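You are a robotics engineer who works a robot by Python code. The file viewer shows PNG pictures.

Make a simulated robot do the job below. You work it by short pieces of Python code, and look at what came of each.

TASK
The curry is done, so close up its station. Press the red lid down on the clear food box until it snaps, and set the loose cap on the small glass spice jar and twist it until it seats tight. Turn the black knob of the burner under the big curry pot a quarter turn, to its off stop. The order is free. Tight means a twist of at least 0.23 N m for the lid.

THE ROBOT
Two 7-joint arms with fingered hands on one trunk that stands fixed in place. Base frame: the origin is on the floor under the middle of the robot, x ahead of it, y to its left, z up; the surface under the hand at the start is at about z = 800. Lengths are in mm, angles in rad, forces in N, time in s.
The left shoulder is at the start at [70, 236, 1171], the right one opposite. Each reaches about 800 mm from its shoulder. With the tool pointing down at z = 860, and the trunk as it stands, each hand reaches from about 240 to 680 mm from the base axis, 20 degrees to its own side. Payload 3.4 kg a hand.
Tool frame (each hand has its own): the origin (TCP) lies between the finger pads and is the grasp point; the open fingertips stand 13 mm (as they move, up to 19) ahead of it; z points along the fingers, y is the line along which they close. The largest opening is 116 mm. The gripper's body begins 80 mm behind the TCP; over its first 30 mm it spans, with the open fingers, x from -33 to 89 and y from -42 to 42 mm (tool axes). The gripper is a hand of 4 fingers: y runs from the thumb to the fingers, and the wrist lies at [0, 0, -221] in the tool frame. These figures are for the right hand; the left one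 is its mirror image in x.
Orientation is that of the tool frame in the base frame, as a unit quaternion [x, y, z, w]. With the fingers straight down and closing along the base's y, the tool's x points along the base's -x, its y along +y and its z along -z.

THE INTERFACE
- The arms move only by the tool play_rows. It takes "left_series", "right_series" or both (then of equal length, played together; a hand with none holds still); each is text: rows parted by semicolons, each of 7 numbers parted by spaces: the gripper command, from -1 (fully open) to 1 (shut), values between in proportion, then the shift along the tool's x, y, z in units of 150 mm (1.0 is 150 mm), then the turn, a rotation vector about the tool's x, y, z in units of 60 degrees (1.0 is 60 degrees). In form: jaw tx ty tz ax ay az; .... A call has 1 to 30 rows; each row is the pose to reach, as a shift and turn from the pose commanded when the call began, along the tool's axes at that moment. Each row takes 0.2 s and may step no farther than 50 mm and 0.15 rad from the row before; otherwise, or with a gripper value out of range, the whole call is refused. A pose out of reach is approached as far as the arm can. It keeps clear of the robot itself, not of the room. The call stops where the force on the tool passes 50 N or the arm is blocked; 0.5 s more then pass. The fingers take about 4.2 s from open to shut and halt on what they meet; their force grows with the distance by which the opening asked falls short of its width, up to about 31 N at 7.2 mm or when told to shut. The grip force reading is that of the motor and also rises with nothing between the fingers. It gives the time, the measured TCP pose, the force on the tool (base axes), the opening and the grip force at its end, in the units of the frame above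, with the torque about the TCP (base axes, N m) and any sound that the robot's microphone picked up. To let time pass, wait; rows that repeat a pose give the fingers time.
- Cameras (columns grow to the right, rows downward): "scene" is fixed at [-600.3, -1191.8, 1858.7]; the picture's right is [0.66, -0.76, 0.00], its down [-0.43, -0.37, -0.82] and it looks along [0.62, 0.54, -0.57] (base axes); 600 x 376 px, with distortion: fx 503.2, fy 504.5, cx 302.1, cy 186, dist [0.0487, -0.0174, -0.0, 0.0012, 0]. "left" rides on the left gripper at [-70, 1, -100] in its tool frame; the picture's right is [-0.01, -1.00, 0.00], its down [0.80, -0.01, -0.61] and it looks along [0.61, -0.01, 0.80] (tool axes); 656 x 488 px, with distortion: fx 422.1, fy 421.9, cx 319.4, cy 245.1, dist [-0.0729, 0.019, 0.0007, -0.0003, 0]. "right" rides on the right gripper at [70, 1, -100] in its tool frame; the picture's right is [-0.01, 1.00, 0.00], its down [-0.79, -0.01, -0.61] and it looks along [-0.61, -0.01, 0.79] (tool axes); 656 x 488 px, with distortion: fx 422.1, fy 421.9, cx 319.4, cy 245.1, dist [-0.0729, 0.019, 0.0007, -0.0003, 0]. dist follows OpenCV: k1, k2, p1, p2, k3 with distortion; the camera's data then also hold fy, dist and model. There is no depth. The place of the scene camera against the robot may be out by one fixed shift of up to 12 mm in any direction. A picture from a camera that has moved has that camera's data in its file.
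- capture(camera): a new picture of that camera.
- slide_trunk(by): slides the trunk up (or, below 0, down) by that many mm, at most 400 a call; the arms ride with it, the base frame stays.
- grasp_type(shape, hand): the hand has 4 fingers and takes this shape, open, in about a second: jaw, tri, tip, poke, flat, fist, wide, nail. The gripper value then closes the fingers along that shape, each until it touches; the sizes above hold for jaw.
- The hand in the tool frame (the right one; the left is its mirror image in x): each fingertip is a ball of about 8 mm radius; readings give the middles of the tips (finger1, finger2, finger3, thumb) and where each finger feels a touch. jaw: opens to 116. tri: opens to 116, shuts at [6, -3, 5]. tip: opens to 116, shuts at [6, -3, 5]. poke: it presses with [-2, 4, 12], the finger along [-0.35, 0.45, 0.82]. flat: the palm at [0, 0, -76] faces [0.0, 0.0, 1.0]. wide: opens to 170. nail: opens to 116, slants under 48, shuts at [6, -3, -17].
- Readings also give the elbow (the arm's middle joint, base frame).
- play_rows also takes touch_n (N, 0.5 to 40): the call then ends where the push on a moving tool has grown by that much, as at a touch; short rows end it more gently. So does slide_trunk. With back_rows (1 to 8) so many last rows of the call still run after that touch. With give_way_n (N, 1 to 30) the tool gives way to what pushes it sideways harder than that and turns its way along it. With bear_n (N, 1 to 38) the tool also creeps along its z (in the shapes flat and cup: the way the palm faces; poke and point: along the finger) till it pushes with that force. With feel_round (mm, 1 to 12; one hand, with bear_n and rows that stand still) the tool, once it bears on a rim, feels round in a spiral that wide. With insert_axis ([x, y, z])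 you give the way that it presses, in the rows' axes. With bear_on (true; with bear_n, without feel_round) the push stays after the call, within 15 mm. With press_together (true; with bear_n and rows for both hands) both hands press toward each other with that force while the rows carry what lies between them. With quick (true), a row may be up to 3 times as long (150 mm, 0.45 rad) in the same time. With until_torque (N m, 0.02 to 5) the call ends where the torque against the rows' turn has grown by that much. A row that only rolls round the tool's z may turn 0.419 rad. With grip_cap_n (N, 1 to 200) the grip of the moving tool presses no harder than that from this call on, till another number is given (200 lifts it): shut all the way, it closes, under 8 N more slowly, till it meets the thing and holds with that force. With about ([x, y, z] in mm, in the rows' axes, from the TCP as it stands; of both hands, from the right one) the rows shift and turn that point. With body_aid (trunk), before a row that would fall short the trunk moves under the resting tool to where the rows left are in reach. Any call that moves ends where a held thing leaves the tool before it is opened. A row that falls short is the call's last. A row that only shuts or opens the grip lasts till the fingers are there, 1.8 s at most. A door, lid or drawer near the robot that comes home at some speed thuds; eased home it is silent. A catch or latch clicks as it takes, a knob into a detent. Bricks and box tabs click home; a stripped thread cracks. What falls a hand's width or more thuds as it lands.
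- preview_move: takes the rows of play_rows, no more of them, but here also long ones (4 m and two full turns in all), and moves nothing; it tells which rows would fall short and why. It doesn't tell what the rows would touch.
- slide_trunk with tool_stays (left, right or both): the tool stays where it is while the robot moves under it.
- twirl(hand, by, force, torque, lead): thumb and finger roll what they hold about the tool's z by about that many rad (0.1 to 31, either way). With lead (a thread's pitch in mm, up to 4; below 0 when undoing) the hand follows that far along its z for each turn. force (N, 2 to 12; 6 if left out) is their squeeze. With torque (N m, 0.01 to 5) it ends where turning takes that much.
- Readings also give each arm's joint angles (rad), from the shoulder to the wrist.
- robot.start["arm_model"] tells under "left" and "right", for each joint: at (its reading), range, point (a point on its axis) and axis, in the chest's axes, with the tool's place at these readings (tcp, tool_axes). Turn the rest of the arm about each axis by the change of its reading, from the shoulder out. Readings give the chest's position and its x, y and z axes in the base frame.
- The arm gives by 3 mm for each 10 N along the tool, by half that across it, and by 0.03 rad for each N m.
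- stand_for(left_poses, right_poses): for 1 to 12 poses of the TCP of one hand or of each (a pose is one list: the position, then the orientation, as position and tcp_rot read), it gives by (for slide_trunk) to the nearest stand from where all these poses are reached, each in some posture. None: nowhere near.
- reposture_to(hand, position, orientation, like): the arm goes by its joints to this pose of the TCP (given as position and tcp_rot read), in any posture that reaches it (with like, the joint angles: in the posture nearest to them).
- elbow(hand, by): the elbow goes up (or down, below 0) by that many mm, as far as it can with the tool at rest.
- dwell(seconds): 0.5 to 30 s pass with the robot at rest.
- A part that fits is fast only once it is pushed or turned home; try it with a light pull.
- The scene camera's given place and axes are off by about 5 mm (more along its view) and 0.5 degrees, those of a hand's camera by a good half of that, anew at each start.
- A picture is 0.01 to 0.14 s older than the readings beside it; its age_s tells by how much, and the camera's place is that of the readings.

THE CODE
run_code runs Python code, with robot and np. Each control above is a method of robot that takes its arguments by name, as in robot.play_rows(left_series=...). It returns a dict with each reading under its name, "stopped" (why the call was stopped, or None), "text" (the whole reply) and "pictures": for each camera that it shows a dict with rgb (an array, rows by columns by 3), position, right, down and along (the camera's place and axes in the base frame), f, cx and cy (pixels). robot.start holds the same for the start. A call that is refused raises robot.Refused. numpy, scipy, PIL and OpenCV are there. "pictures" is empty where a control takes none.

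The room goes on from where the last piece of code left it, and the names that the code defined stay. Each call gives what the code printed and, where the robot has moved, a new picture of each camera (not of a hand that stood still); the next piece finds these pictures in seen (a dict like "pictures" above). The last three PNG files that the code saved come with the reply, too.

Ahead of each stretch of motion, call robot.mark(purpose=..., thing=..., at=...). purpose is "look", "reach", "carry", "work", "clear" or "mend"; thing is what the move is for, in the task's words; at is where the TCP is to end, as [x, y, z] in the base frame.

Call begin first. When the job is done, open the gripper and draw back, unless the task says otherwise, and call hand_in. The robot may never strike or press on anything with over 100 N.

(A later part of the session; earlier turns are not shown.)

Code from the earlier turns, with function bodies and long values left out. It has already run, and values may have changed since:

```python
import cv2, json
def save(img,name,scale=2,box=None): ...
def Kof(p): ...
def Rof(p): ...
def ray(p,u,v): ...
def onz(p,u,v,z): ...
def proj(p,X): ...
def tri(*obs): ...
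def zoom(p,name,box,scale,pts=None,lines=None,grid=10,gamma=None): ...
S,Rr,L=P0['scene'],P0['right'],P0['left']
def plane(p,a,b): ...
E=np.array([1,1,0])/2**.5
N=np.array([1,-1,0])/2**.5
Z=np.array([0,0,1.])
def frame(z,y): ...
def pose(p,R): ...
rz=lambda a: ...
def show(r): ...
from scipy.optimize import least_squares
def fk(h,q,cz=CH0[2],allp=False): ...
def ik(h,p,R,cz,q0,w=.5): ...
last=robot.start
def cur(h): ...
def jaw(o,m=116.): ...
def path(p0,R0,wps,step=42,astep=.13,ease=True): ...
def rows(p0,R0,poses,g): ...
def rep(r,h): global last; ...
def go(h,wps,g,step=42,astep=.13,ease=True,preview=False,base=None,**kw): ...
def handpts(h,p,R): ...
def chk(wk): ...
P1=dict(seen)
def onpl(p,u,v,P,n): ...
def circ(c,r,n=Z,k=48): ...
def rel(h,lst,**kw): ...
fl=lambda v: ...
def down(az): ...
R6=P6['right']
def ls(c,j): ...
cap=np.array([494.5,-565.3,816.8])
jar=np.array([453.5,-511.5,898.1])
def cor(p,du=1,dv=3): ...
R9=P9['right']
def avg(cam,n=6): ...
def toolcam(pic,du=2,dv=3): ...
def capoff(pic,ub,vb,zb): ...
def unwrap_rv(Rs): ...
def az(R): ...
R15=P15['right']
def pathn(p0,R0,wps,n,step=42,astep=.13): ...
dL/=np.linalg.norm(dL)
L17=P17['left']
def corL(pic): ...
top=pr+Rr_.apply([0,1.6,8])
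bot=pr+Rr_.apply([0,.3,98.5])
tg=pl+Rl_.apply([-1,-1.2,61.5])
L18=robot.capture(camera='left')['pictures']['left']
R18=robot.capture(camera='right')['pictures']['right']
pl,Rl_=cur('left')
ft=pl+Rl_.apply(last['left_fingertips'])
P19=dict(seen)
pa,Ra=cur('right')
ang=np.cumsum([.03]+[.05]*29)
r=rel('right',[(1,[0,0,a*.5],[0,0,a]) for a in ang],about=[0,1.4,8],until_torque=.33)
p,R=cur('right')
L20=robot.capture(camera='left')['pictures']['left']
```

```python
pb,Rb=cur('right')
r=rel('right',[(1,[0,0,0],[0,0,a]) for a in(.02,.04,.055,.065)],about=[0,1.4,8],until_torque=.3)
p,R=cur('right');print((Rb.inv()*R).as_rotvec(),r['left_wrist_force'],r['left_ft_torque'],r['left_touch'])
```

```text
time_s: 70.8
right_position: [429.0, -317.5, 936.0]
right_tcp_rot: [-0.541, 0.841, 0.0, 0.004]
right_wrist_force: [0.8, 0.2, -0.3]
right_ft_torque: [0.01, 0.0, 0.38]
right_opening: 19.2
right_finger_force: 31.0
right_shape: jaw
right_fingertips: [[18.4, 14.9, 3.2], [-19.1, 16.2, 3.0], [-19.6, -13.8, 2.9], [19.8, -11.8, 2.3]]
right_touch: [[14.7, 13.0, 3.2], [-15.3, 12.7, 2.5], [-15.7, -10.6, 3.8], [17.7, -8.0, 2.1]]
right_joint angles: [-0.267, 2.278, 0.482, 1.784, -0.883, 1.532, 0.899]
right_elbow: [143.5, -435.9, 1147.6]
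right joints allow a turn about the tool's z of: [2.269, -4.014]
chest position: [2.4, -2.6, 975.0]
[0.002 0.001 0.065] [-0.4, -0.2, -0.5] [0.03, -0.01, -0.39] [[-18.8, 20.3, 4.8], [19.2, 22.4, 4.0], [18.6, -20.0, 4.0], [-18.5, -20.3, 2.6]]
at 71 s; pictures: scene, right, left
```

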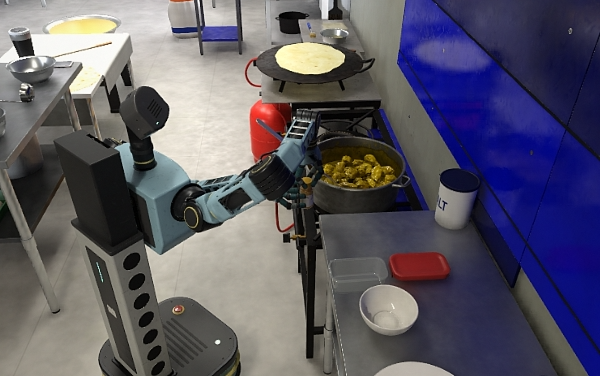

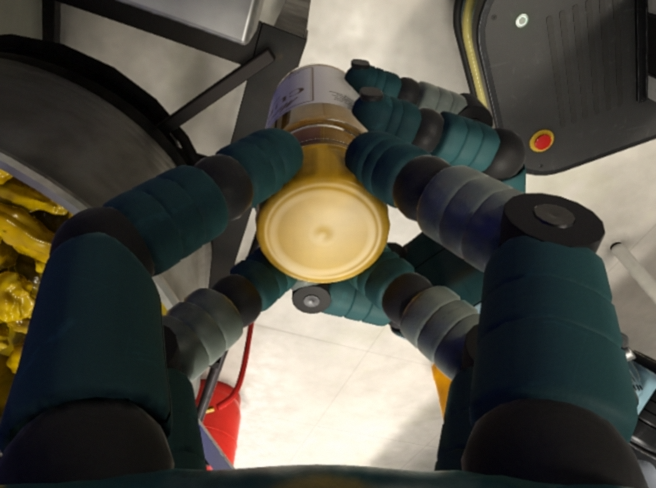

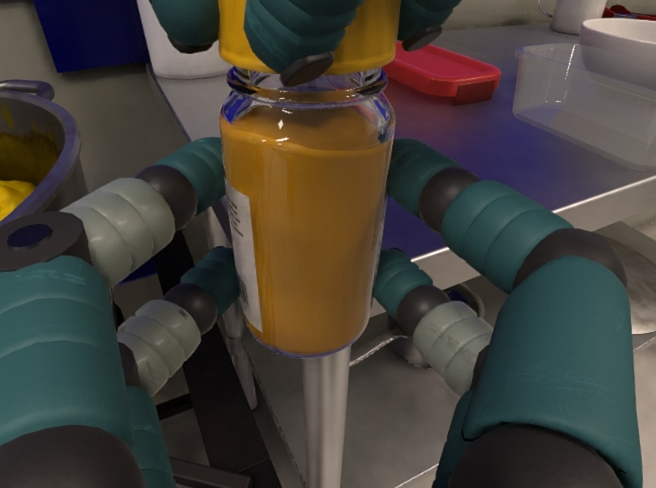

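```python
pl,Rl_=cur('left')
robot.mark(purpose='clear',thing='small glass spice jar',at=fl(pl-90*dL))
r=rel('left',[(jaw(72),[0,0,z]) for z in(0,-10,-30,-58,-80,-90)])
p,R=cur('right');print(az(R),r['right_wrist_force'],r['right_touch'])
Rj=down(126);pj=np.array([jar[0],jar[1],910])-Rj.apply([0,1.2,0])
robot.mark(purpose='carry',thing='small glass spice jar',at=fl([pj[0],pj[1],898]))
r=go('right',[([440,-400,938],down(195)),([450,-485,930],down(145)),(pj,Rj)],1)
```

```text
time_s: 73.4
left_position: [396.5, -229.1, 876.6]
left_tcp_rot: [0.408, 0.58, -0.404, 0.578]
left_wrist_force: [0.3, -0.4, 0.1]
left_ft_torque: [-0.01, -0.05, -0.03]
left_opening: 72.6
left_finger_force: 0.1
left_shape: jaw
left_fingertips: [[-19.4, 44.2, 4.5], [18.5, 43.9, 5.0], [19.8, -43.8, 3.3], [-19.1, -44.0, 5.6]]
left_joint angles: [0.503, 0.077, -1.004, 1.96, -2.62, 0.55, -1.559]
left_elbow: [217.2, 233.5, 740.4]
left joints allow a turn about the tool's z of: [1.92, -0.698]
chest position: [2.2, -2.1, 975.0]
-115.06557128045564 [-1.2, -0.2, -2.2] [[14.3, 13.1, 2.9], [-14.6, 13.6, 2.6], [-14.3, -11.4, 3.6], [17.3, -8.6, 1.9]]
time_s: 77.1
right_position: [452.3, -512.1, 910.5]
right_tcp_rot: [0.452, 0.892, 0.0, 0.002]
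right_wrist_force: [-0.4, 0.1, -1.3]
right_ft_torque: [-0.02, 0.03, 0.01]
right_opening: 18.7
right_finger_force: 30.8
right_shape: jaw
right_fingertips: [[18.4, 14.9, 3.2], [-18.6, 15.3, 3.4], [-19.6, -13.8, 2.9], [19.8, -11.8, 2.3]]
right_touch: [[15.2, 13.7, 2.8], [-14.6, 11.9, 2.7], [-15.4, -11.1, 2.7], [16.9, -8.8, 1.7]]
right_joint angles: [-0.314, 2.354, -0.01, 1.295, -0.744, 1.445, 2.307]
right_elbow: [157.1, -431.0, 1150.2]
right joints allow a turn about the tool's z of: [0.873, -5.411]
chest position: [2.3, -2.5, 974.9]
at 77 s; pictures: scene, right, left
```

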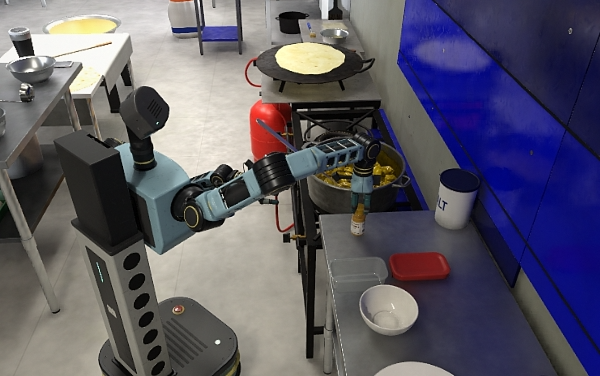

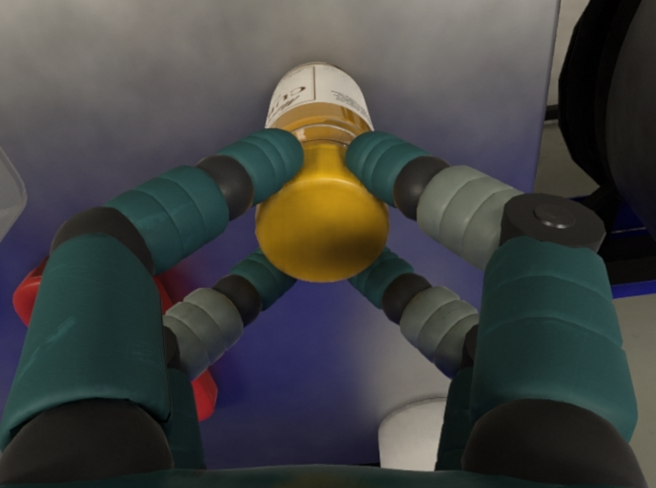

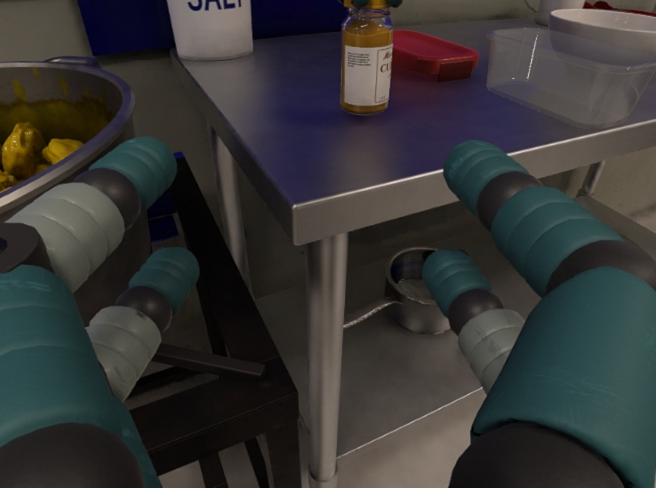

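```python
P21=dict(seen)
r=rel('right',[(1,[0,0,z]) for z in(4,8,10,12,14,16,18,20)],touch_n=3)
```

```text
time_s: 78.9
right_position: [454.8, -511.8, 898.9]
right_tcp_rot: [0.452, 0.892, 0.0, 0.002]
right_wrist_force: [-0.4, 0.6, 1.0]
right_ft_torque: [-0.01, 0.02, 0.03]
right_opening: 18.7
right_finger_force: 31.2
right_shape: jaw
right_fingertips: [[18.4, 14.9, 3.2], [-18.6, 15.3, 3.4], [-19.6, -13.8, 2.9], [20.7, -11.9, 1.9]]
right_touch: [[14.9, 11.8, 3.4], [-15.6, 12.4, 3.1], [-15.2, -11.8, 3.2], [16.5, -9.5, 1.7]]
right_joint angles: [-0.323, 2.344, -0.017, 1.314, -0.75, 1.415, 2.313]
right_elbow: [159.6, -430.6, 1144.2]
right joints allow a turn about the tool's z of: [0.873, -5.411]
chest position: [2.0, -2.3, 974.9]
stopped in row 7 (right hand): the force on the tool changed by as much as was asked; the commanded pose now lies on the row's line, as far along as the tool got
at 79 s; pictures: scene, right
```

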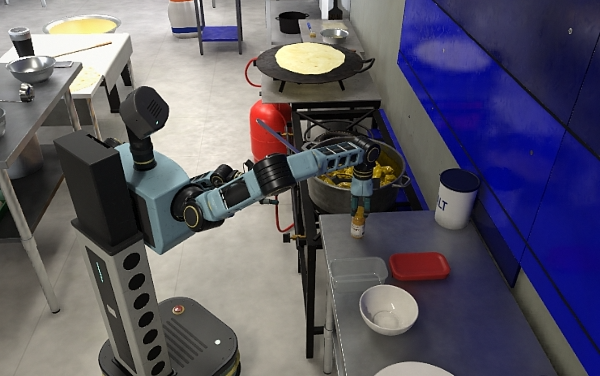

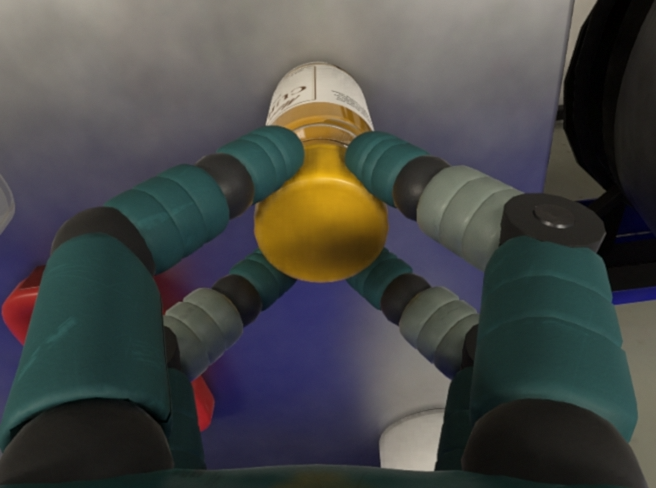

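```python
def rrect(c,yaw,Lx,W,rc,z,k=8):
    pts=[]
    for i,(sx,sy) in enumerate([(1,1),(-1,1),(-1,-1),(1,-1)]):
        for t in np.linspace(i*np.pi/2,(i+1)*np.pi/2,k): pts.append([sx*(Lx/2-rc)+rc*np.cos(t),sy*(W/2-rc)+rc*np.sin(t)])
    pts=np.array(pts+pts[:1]);out=[]
    for a,b in zip(pts,pts[1:]):
        m=max(1,int(np.linalg.norm(b-a)>15)*6)
        out+=[a+(b-a)*j/m for j in range(m)]
    pts=np.array(out+out[:1]);a=np.radians(yaw);M=np.array([[np.cos(a),-np.sin(a)],[np.sin(a),np.cos(a)]])
    return np.c_[pts@M.T+np.array(c[:2]),np.full(len(pts),z)]
# correct the scene camera by the well known points
def fitS():
    obs=[(cap,(378.3,231.6)),(jar,(358.8,210.7)),([493.2,-180.3,574.5],(289.8,237.5)),([453.5,-353.5,799.5],(319,214.5))]
    def mk(x): q=dict(S);q['position']=S['position']+x[0]*S['right']+x[1]*S['down']+x[2]*S['along'];return q
    f=lambda x:np.r_[np.concatenate([proj(mk(x),P)[0]-uv for P,uv in obs]),x[2]/20]
    r=least_squares(f,[0,0,0]);print(r.x,r.fun);return mk(r.x)['position']
Spos=fitS()
def corS(pic): q=dict(pic);q['position']=Spos;return q
Sc=corS(S)
for z in(820,825,830):
    c=np.array([onz(Sc,*uv,z) for uv in[(387,253.3),(442.5,251),(452,273.8),(394.5,276.5)]]);print(z,c.mean(0),np.linalg.norm(c[1]-c[0]),np.linalg.norm(c[2]-c[1]),np.degrees(np.arctan2(*(c[1]-c[0])[1::-1])))
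lidp=dict(c=c.mean(0)[:2],yaw=-45,Lx=163,W=97,rc=22)
lidp['c']=np.array([onz(Sc,*uv,825) for uv in[(387,253.3),(442.5,251),(452,273.8),(394.5,276.5)]]).mean(0)[:2]
ln=[rrect(z=825,**lidp),rrect(z=807,**lidp)]
zoom(corL(L17),'a.png',(365,20,505,100),8,gamma=.6,lines=ln)
zoom(cor(R9,2,1.5),'b.png',(400,250,656,400),4,gamma=.7,lines=ln,grid=20)
zoom(cor(R6,2,1.5),'c.png',(500,0,656,100),6,gamma=.6,lines=ln,grid=20)
```

```text
[ 0.162  4.334 -1.614] [ 0.106 -0.148 -0.051 -0.315  0.036  0.22  -0.089  0.308 -0.081]
820 [ 447.753 -738.218  820.   ] 169.33933305076587 96.40182936005961 -45.34480363203902
825 [ 442.682 -740.42   825.   ] 168.5221077073963 95.93659770548194 -45.344803632038996
830 [ 437.611 -742.621  830.   ] 167.70488236402656 95.4713660509047 -45.34480363203897
at 79 s; pictures: a.png, b.png, c.png
```

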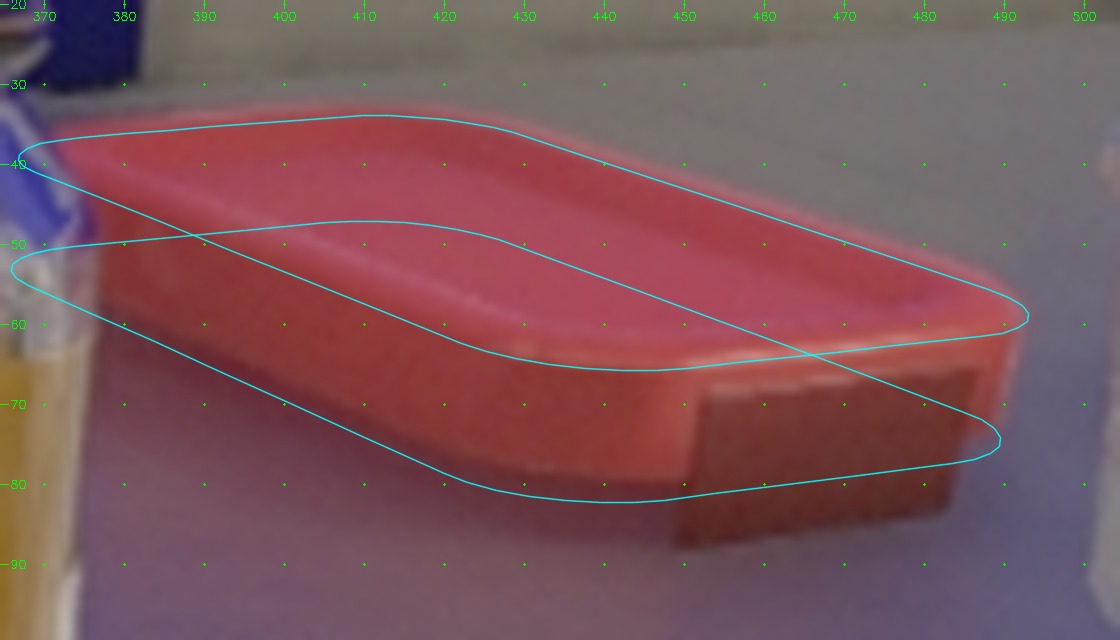

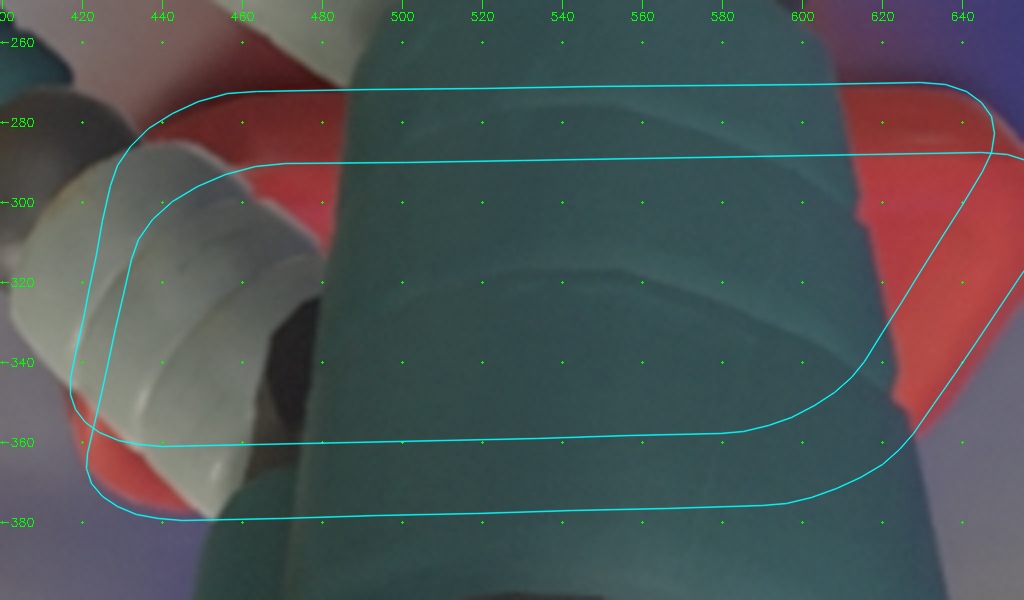

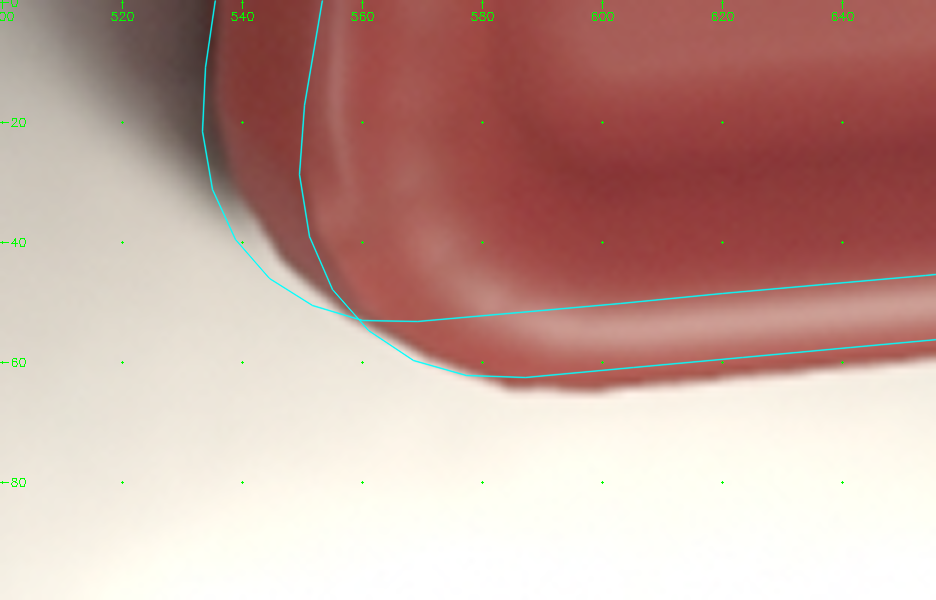

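```python
lidc=np.array([443,-740.5,817.5])
def Rlid(t): a=np.radians(t);return frame(-Z*np.cos(a)+N*np.sin(a),E)
p,R=cur('right')
for off,t in[(25,12),(30,11),(20,14),(33,9)]:
    Rg=Rlid(t);pg=lidc-off*N-Rg.apply([0,0,4.5]);ph=pg+70*Z-25*N
    w=[(p+45*Z,R),([425,-620,935],Rlid(t/2)),(ph,Rg),(pg,Rg)]
    print(off,t);go('right',w,-1,preview=True)
    print(ik('right',pg,Rg,975,np.array(last['right_joint angles'])))
```

```text
25 12
11 rows: every row is in reach
right fingertips at the last pose, as now bent (base frame): [[421.0, -698.0, 814.0], [447.0, -725.0, 821.0], [426.0, -745.0, 821.0], [400.0, -716.0, 814.0]]
(array([-0.703,  2.07 ,  0.04 ,  0.713, -0.791,  1.233,  1.643]), 0.0)
30 11
11 rows: every row is in reach
right fingertips at the last pose, as now bent (base frame): [[417.0, -695.0, 814.0], [443.0, -721.0, 821.0], [423.0, -742.0, 821.0], [396.0, -713.0, 815.0]]
(array([-0.685,  2.068,  0.03 ,  0.727, -0.798,  1.249,  1.649]), 0.0)
20 14
11 rows: every row is in reach
right fingertips at the last pose, as now bent (base frame): [[424.0, -702.0, 813.0], [450.0, -728.0, 822.0], [430.0, -749.0, 822.0], [404.0, -720.0, 814.0]]
(array([-0.665,  2.06 ,  0.023,  0.75 , -0.819,  1.188,  1.662]), 0.0)
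33 9
10 rows: every row is in reach
right fingertips at the last pose, as now bent (base frame): [[415.0, -693.0, 815.0], [441.0, -719.0, 821.0], [421.0, -740.0, 821.0], [394.0, -710.0, 815.0]]
(array([-0.758,  2.084,  0.062,  0.658, -0.753,  1.3  ,  1.617]), 0.0)
at 79 s; pictures: scene
```

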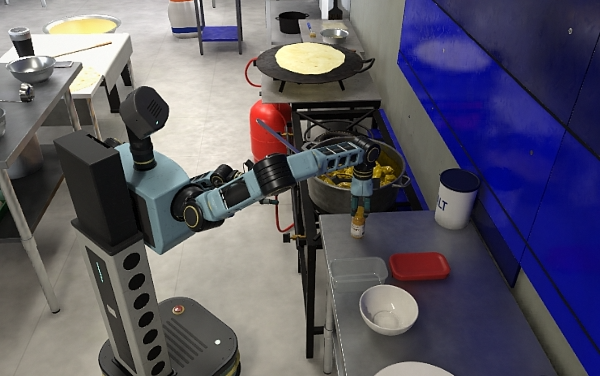

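```python
Rg=Rlid(12);pg=lidc-25*N-Rg.apply([0,0,4.5]);ph=pg+55*Z-20*N
robot.mark(purpose='clear',thing='small glass spice jar',at=fl(p+40*Z))
r=rel('right',[(jaw(52),[0,0,z]) for z in(0,-10,-27,-40)])
robot.mark(purpose='reach',thing='red lid',at=fl(pg))
r=go('right',[([428,-625,930],Rlid(6)),(ph,Rg)],-1,step=28)
```

```text
time_s: 81.3
right_position: [452.7, -510.8, 938.0]
right_tcp_rot: [0.452, 0.892, 0.001, 0.002]
right_wrist_force: [0.2, 0.1, 0.4]
right_ft_torque: [0.01, -0.01, -0.02]
right_opening: 52.7
right_finger_force: 0.1
right_shape: jaw
right_fingertips: [[19.1, 34.1, 4.7], [-18.5, 34.1, 4.7], [-18.9, -34.0, 5.0], [18.9, -33.8, 5.0]]
right_joint angles: [-0.305, 2.342, 0.063, 1.239, -0.78, 1.539, 2.316]
right_elbow: [153.6, -429.8, 1149.9]
right joints allow a turn about the tool's z of: [0.873, -5.411]
chest position: [1.9, -0.1, 974.8]
time_s: 83.9
right_position: [411.1, -710.2, 876.4]
right_tcp_rot: [0.38, 0.92, -0.04, 0.091]
right_wrist_force: [0.0, -0.5, -1.0]
right_ft_torque: [0.0, -0.02, 0.01]
right_opening: 115.8
right_finger_force: 0.0
right_shape: jaw
right_fingertips: [[18.6, 65.2, 5.1], [-18.5, 65.7, 4.2], [-19.4, -66.2, 3.7], [19.5, -66.0, 4.8]]
right_joint angles: [-0.408, 2.075, -0.031, 0.84, -0.948, 1.351, 1.721]
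right_elbow: [147.3, -474.1, 1084.7]
right joints allow a turn about the tool's z of: [1.396, -4.712]
chest position: [1.8, -0.6, 974.8]
at 84 s; pictures: scene, right
```

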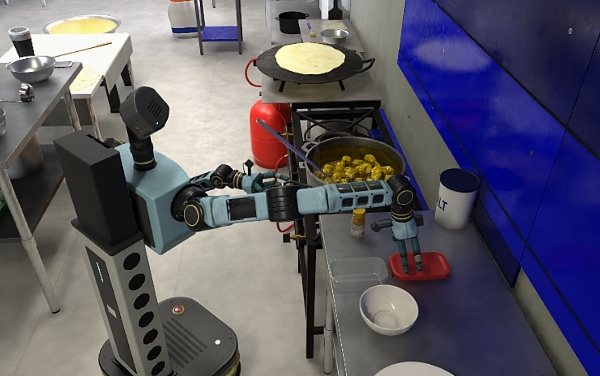

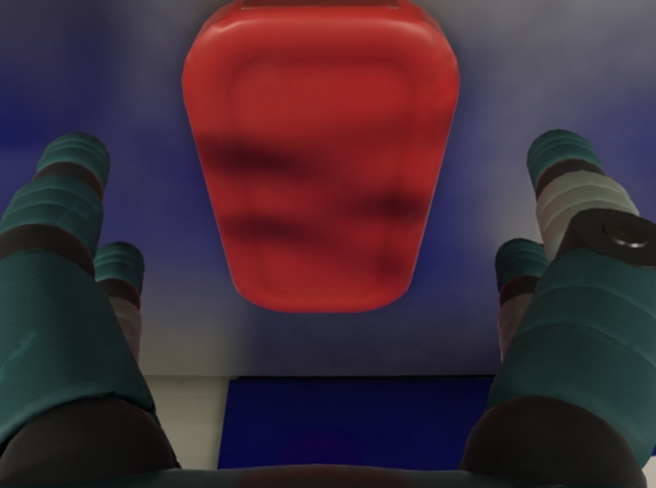

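```python
P22=dict(seen);R22=P22['right']
from scipy.spatial import ConvexHull
def redpts(pic,box=None,thr=1.55):
    im=cv2.GaussianBlur(pic['rgb'],(3,3),0).astype(float)
    m=((im[...,0]>thr*im[...,1]+5)&(im[...,0]>1.25*im[...,2])&(im[...,2]>.55*im[...,1])).astype(np.uint8)
    if box: mm=np.zeros_like(m);mm[box[1]:box[3],box[0]:box[2]]=1;m*=mm
    cs,_=cv2.findContours(m,cv2.RETR_EXTERNAL,cv2.CHAIN_APPROX_NONE);c=max(cs,key=cv2.contourArea)[:,0].astype(float)
    return c[(c[:,0]>1)&(c[:,1]>1)&(c[:,0]<m.shape[1]-2)&(c[:,1]<m.shape[0]-2)]
def hulld(pic,X,uv):
    h=ConvexHull(proj(pic,X));return (uv@h.equations[:,:2].T+h.equations[:,2]).max(1)
def lidX(x):
    c=x[:2];return np.vstack([rrect(c,x[2],x[3]-3,x[4]-3,x[5]-1.5,x[6]),rrect(c,x[2],x[3],x[4],x[5],x[6]-1.5),rrect(c,x[2],x[3],x[4],x[5],x[7])])
u22=redpts(R22);u22=u22[u22[:,1]>12][::4]
u6=redpts(R6,(500,0,656,100));u6=u6[u6[:,1]>38][::3]
u15=redpts(R15,(190,330,320,470));u15=u15[(u15[:,0]>215)&(u15[:,1]>405)][::3]
uS=redpts(S,(380,245,460,285));uS=uS[(uS[:,1]<270)][::3]
views=[(cor(R22,2,1.5),u22),(cor(R6,2,1.5),u6),(cor(R15,2,1.5),u15),(Sc,uS),(cor(R9,2,1.5),np.array([[470,272.7],[620,271],[422,369],[440,377]])),(corL(L17),np.array([[390,34],[410,33.3],[440,38.7],[470,48.5],[380,58.5],[400,67.5],[440,79]]))]
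def f(x):
    out=[]
    for i,(pic,uv) in enumerate(views):
        q=dict(pic);q['position']=pic['position']+x[8+3*i:11+3*i]
        out+=[(hulld(q,lidX(x),uv)+.5)*min(1,(12/len(uv))**.5),x[8+3*i:11+3*i]*(.6 if i not in(3,5) else .3)]
    return np.concatenate(out)
sol=least_squares(f,np.r_[443,-740.5,-45,166,97.5,25,826,809,np.zeros(18)],loss='soft_l1');xl=sol.x[:8];print(xl,sol.x[8:].reshape(-1,3),np.abs(sol.fun).mean())
zoom(cor(R22,2,1.5),'a.png',(160,0,480,330),3,gamma=.7,grid=20,lines=[rrect(xl[:2],*xl[2:6],xl[6]-1.5),rrect(xl[:2],*xl[2:6],xl[7])])
zoom(cor(R9,2,1.5),'b.png',(190,305,410,465),6,gamma=1,grid=10)
L22=avg('left',4)
zoom(corL(L22),'c.png',(475,15,656,140),7,gamma=.7,grid=10)
```

```text
[ 444.953 -741.322  -44.728  170.655   98.672   28.516  824.58   807.609] [[ 0.89  -0.204  0.486]
 [-1.797  0.511  0.905]
 [-1.059  0.059 -0.69 ]
 [ 0.536 -1.351  0.047]
 [ 1.52  -0.085 -0.185]
 [ 0.301  0.214 -2.158]] 0.4104145646036299
at 84 s; pictures: a.png, b.png, c.png
```

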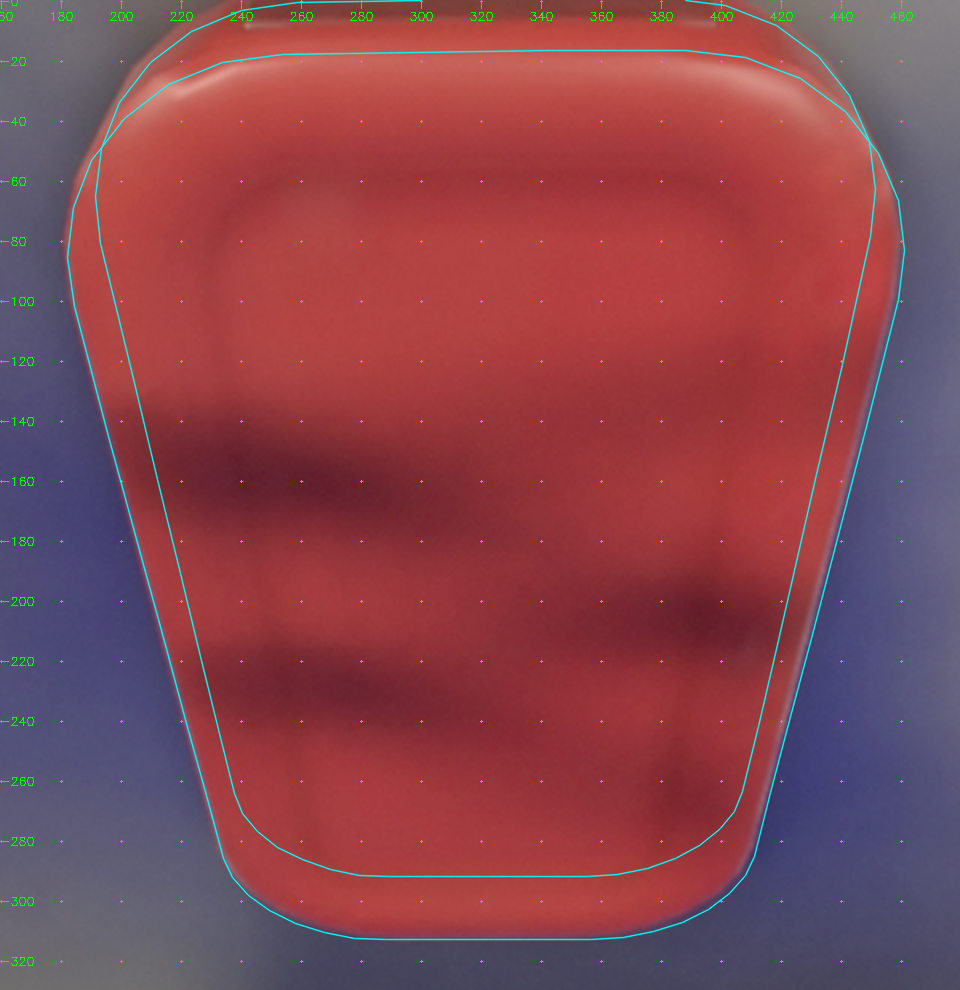

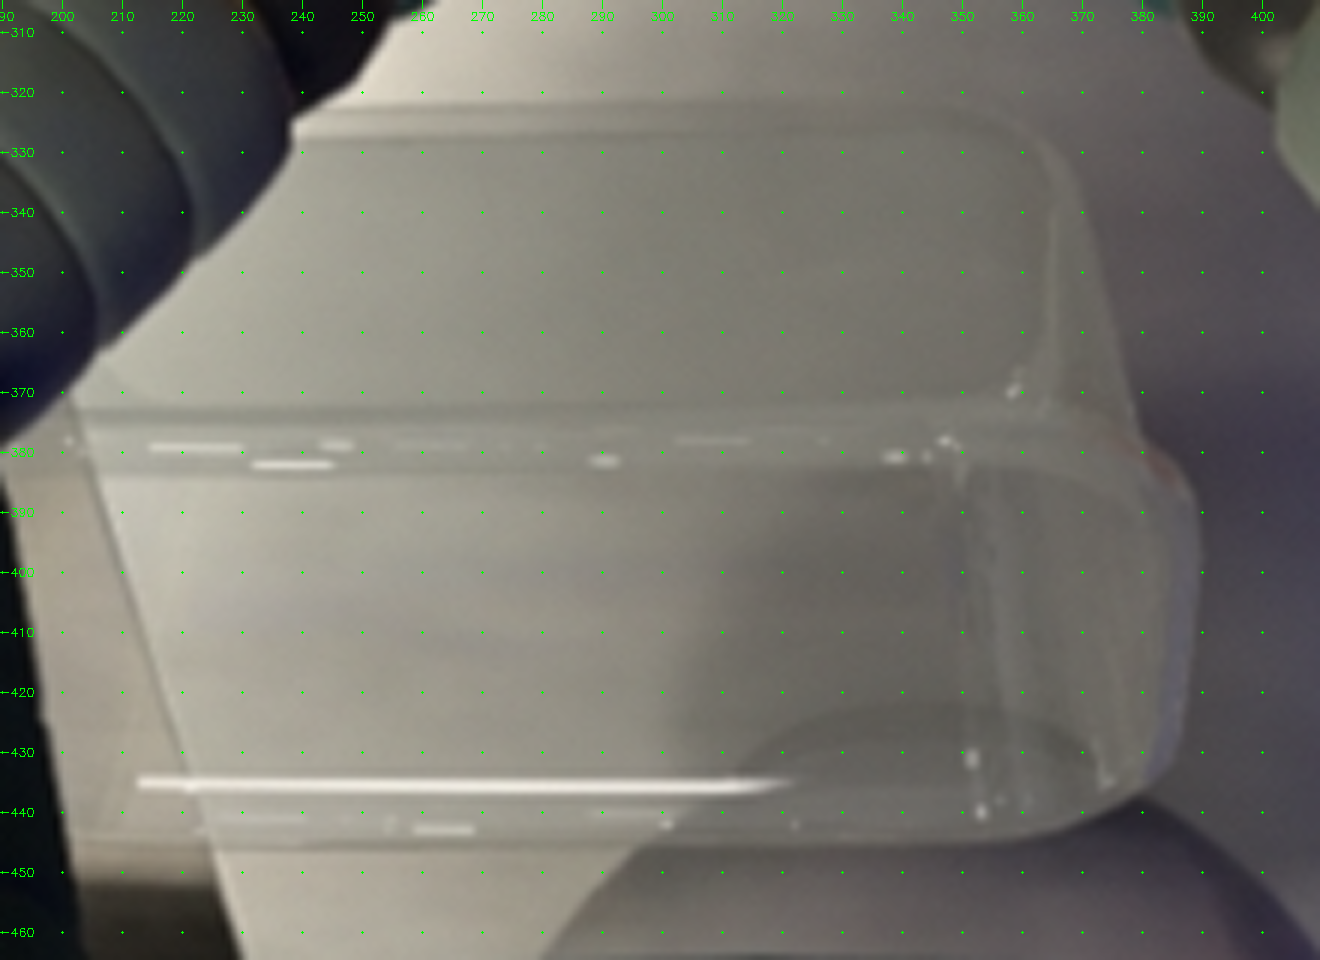

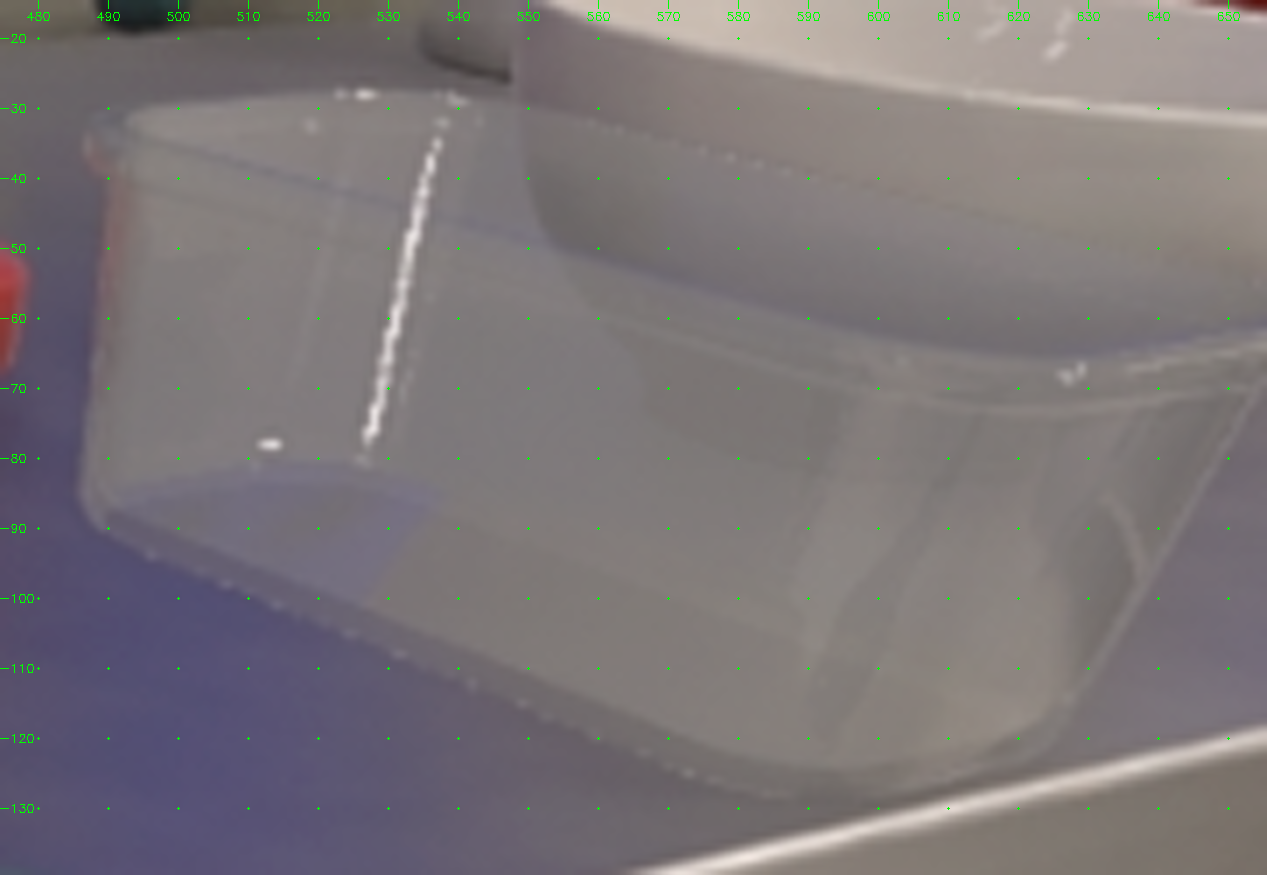

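```python
zoom(R6,'a.png',(575,95,656,225),8,gamma=2,grid=10)
zoom(Rr,'b.png',(0,0,120,115),8,gamma=1,grid=10)
S22=corS(avg('scene',8))
q=dict(S22);q['rgb']=np.clip((S22['rgb'].astype(float)-60)*3,0,255).astype(np.uint8)
zoom(q,'c.png',(322,250,395,298),16,grid=5)
```

```text
at 84 s; pictures: a.png, b.png, c.png
```

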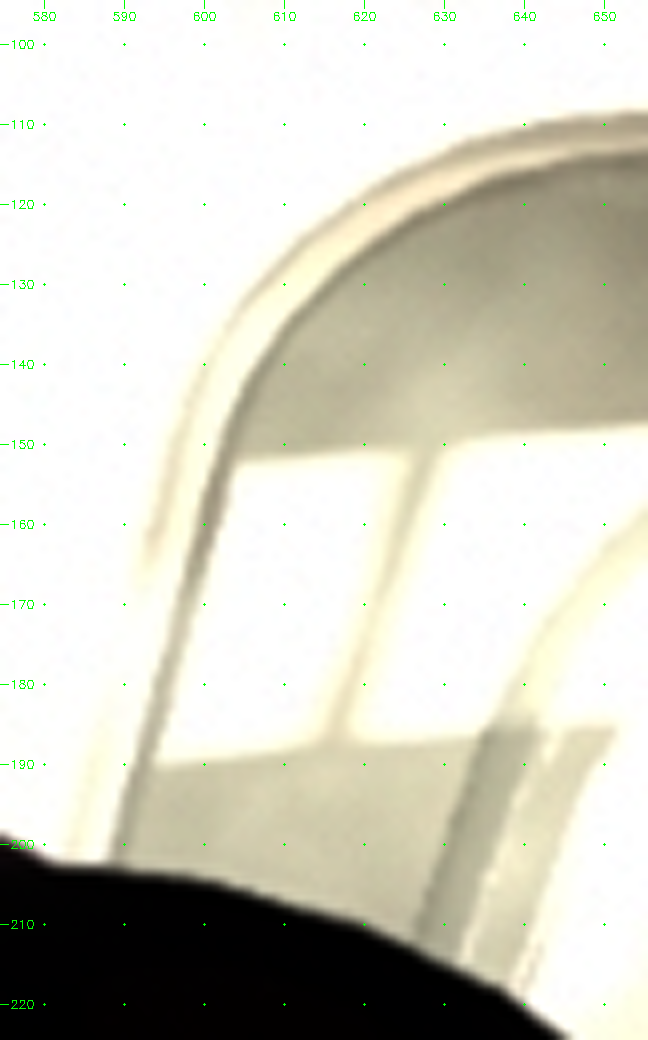

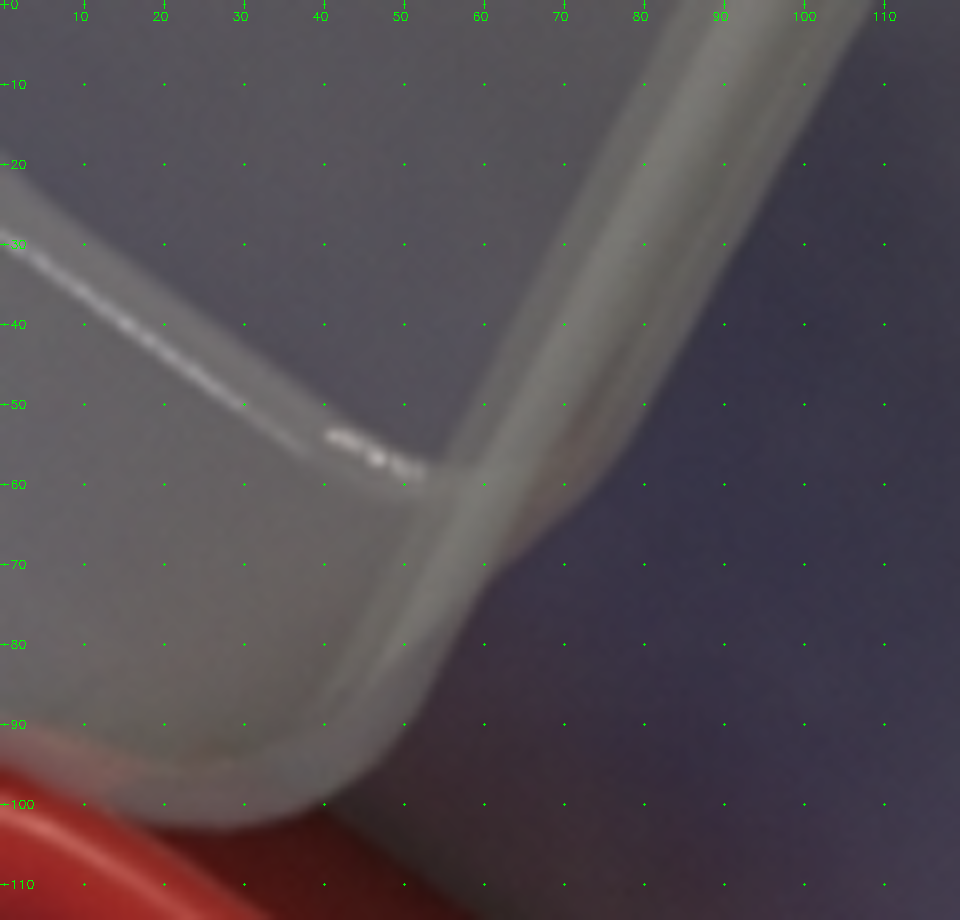

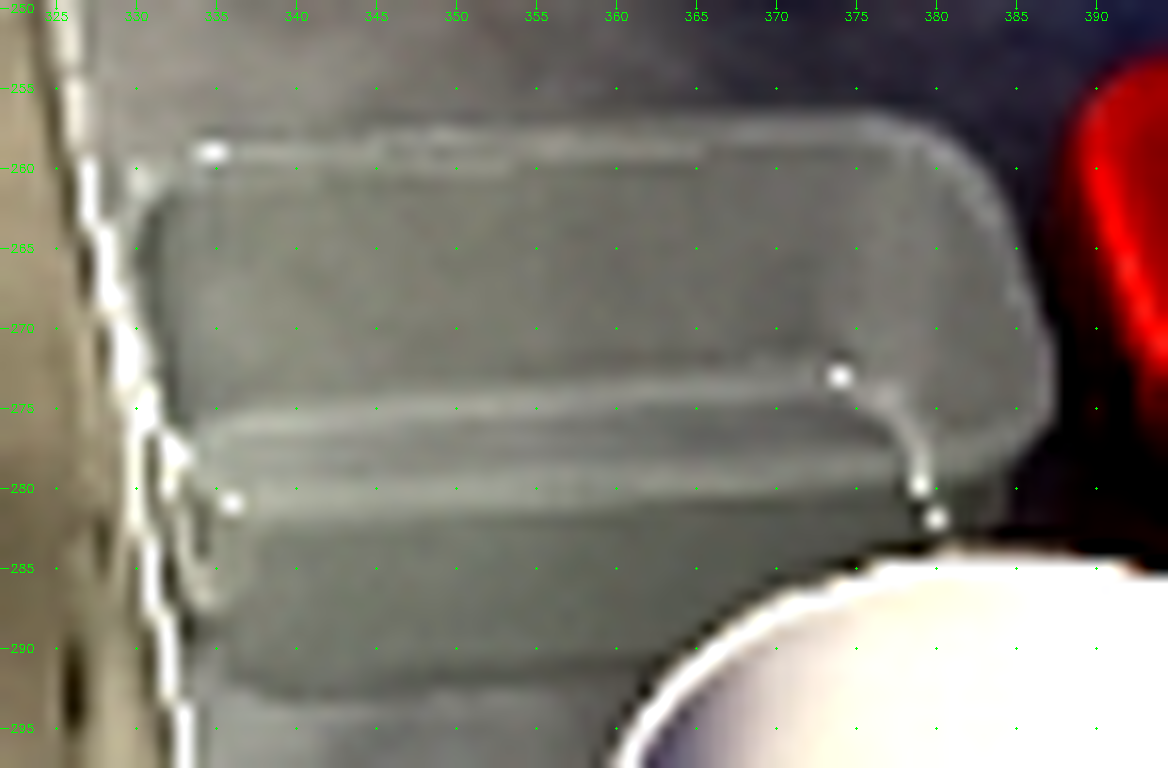

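```python
def boxX(x,t=6):
    c=x[:2];return np.vstack([rrect(c,x[2],x[3]-2,x[4]-2,x[5]-1,x[6]),rrect(c,*x[2:6],x[6]-1),rrect(c,*x[2:6],x[6]-t+2),rrect(c,x[2],x[3]-3,x[4]-3,x[5]-1.5,x[6]-t)])
A=np.array
bviews=[(cor(R6,2,1.5),A([[655,108.3],[640,110],[625,115.3],[612,124],[602,135.5],[596,148],[592.5,162],[586.3,185],[582.7,200]])),
(cor(Rr,2,1.5),A([[16,101.5],[26,103],[38,100.5],[47,94],[53,85],[59,74],[80,32.5],[95,2.5]])),
(cor(R9,2,1.5),A([[387,384],[390,397],[388.7,415],[386.5,430],[378,437.5],[360,443.7],[330,445],[280,445.8],[230,446],[210,445],[300,374.5],[230,375]])),
(S22,A([[345,257.5],[360,256.7],[375,256.2],[381.5,258.2],[384.8,263.5],[387.4,272],[386.5,276.7],[375,280],[355,281.2],[340,282],[328.6,263.5],[330,260]])),
(corL(L22),A([[486.5,36],[490,30.5],[505,28.7],[525,27.3],[545,28.3],[580,36.3],[620,46],[625,73.3],[600,70.8],[575,64],[645,71.5]])),
(corL(P1['left']),A([[377.5,335.5],[381,345],[386,375],[391,415],[391,435],[388.5,449],[385,453.7]]))]
def fb(x):
    out=[]
    for i,(pic,uv) in enumerate(bviews):
        q=dict(pic);q['position']=pic['position']+x[7+3*i:10+3*i]
        out+=[hulld(q,boxX(x),uv),x[7+3*i:10+3*i]*(.7 if i<3 else .3)]
    return np.concatenate(out)
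sol=least_squares(fb,np.r_[282,-634,-45,163,91,25,857,np.zeros(18)],loss='soft_l1');xb=sol.x[:7];print(xb,sol.x[7:].reshape(-1,3),np.abs(sol.fun).mean())
print(np.sqrt(np.diag(np.linalg.inv(sol.jac.T@sol.jac)))[:7]*.6)
boff=sol.x[7:].reshape(-1,3)
ln=[rrect(xb[:2],*xb[2:6],xb[6]-.5)]
zoom(cor(R9,2,1.5),'a.png',(170,305,410,465),5,gamma=1,grid=20,lines=ln)
zoom(corL(L22),'b.png',(475,0,656,140),6,gamma=.7,grid=20,lines=ln+[circ([213,-781,862],78)])
zoom(S22,'c.png',(322,245,425,340),9,grid=20,lines=ln+[circ([213,-781,862],78)])
```

```text
[ 278.53  -634.513  -42.634  161.169   87.327   21.742  858.398] [[-6.717 -1.468 28.486]
 [ 1.824  0.129  0.257]
 [ 0.15   1.2   -0.862]
 [-0.429  0.773 -0.063]
 [ 0.981 -0.524 -3.85 ]
 [ 0.159 -0.367 -3.949]] 0.7295640347331784
[0.924 1.058 0.271 1.152 0.864 1.014 1.061]
at 84 s; pictures: a.png, b.png, c.png
```

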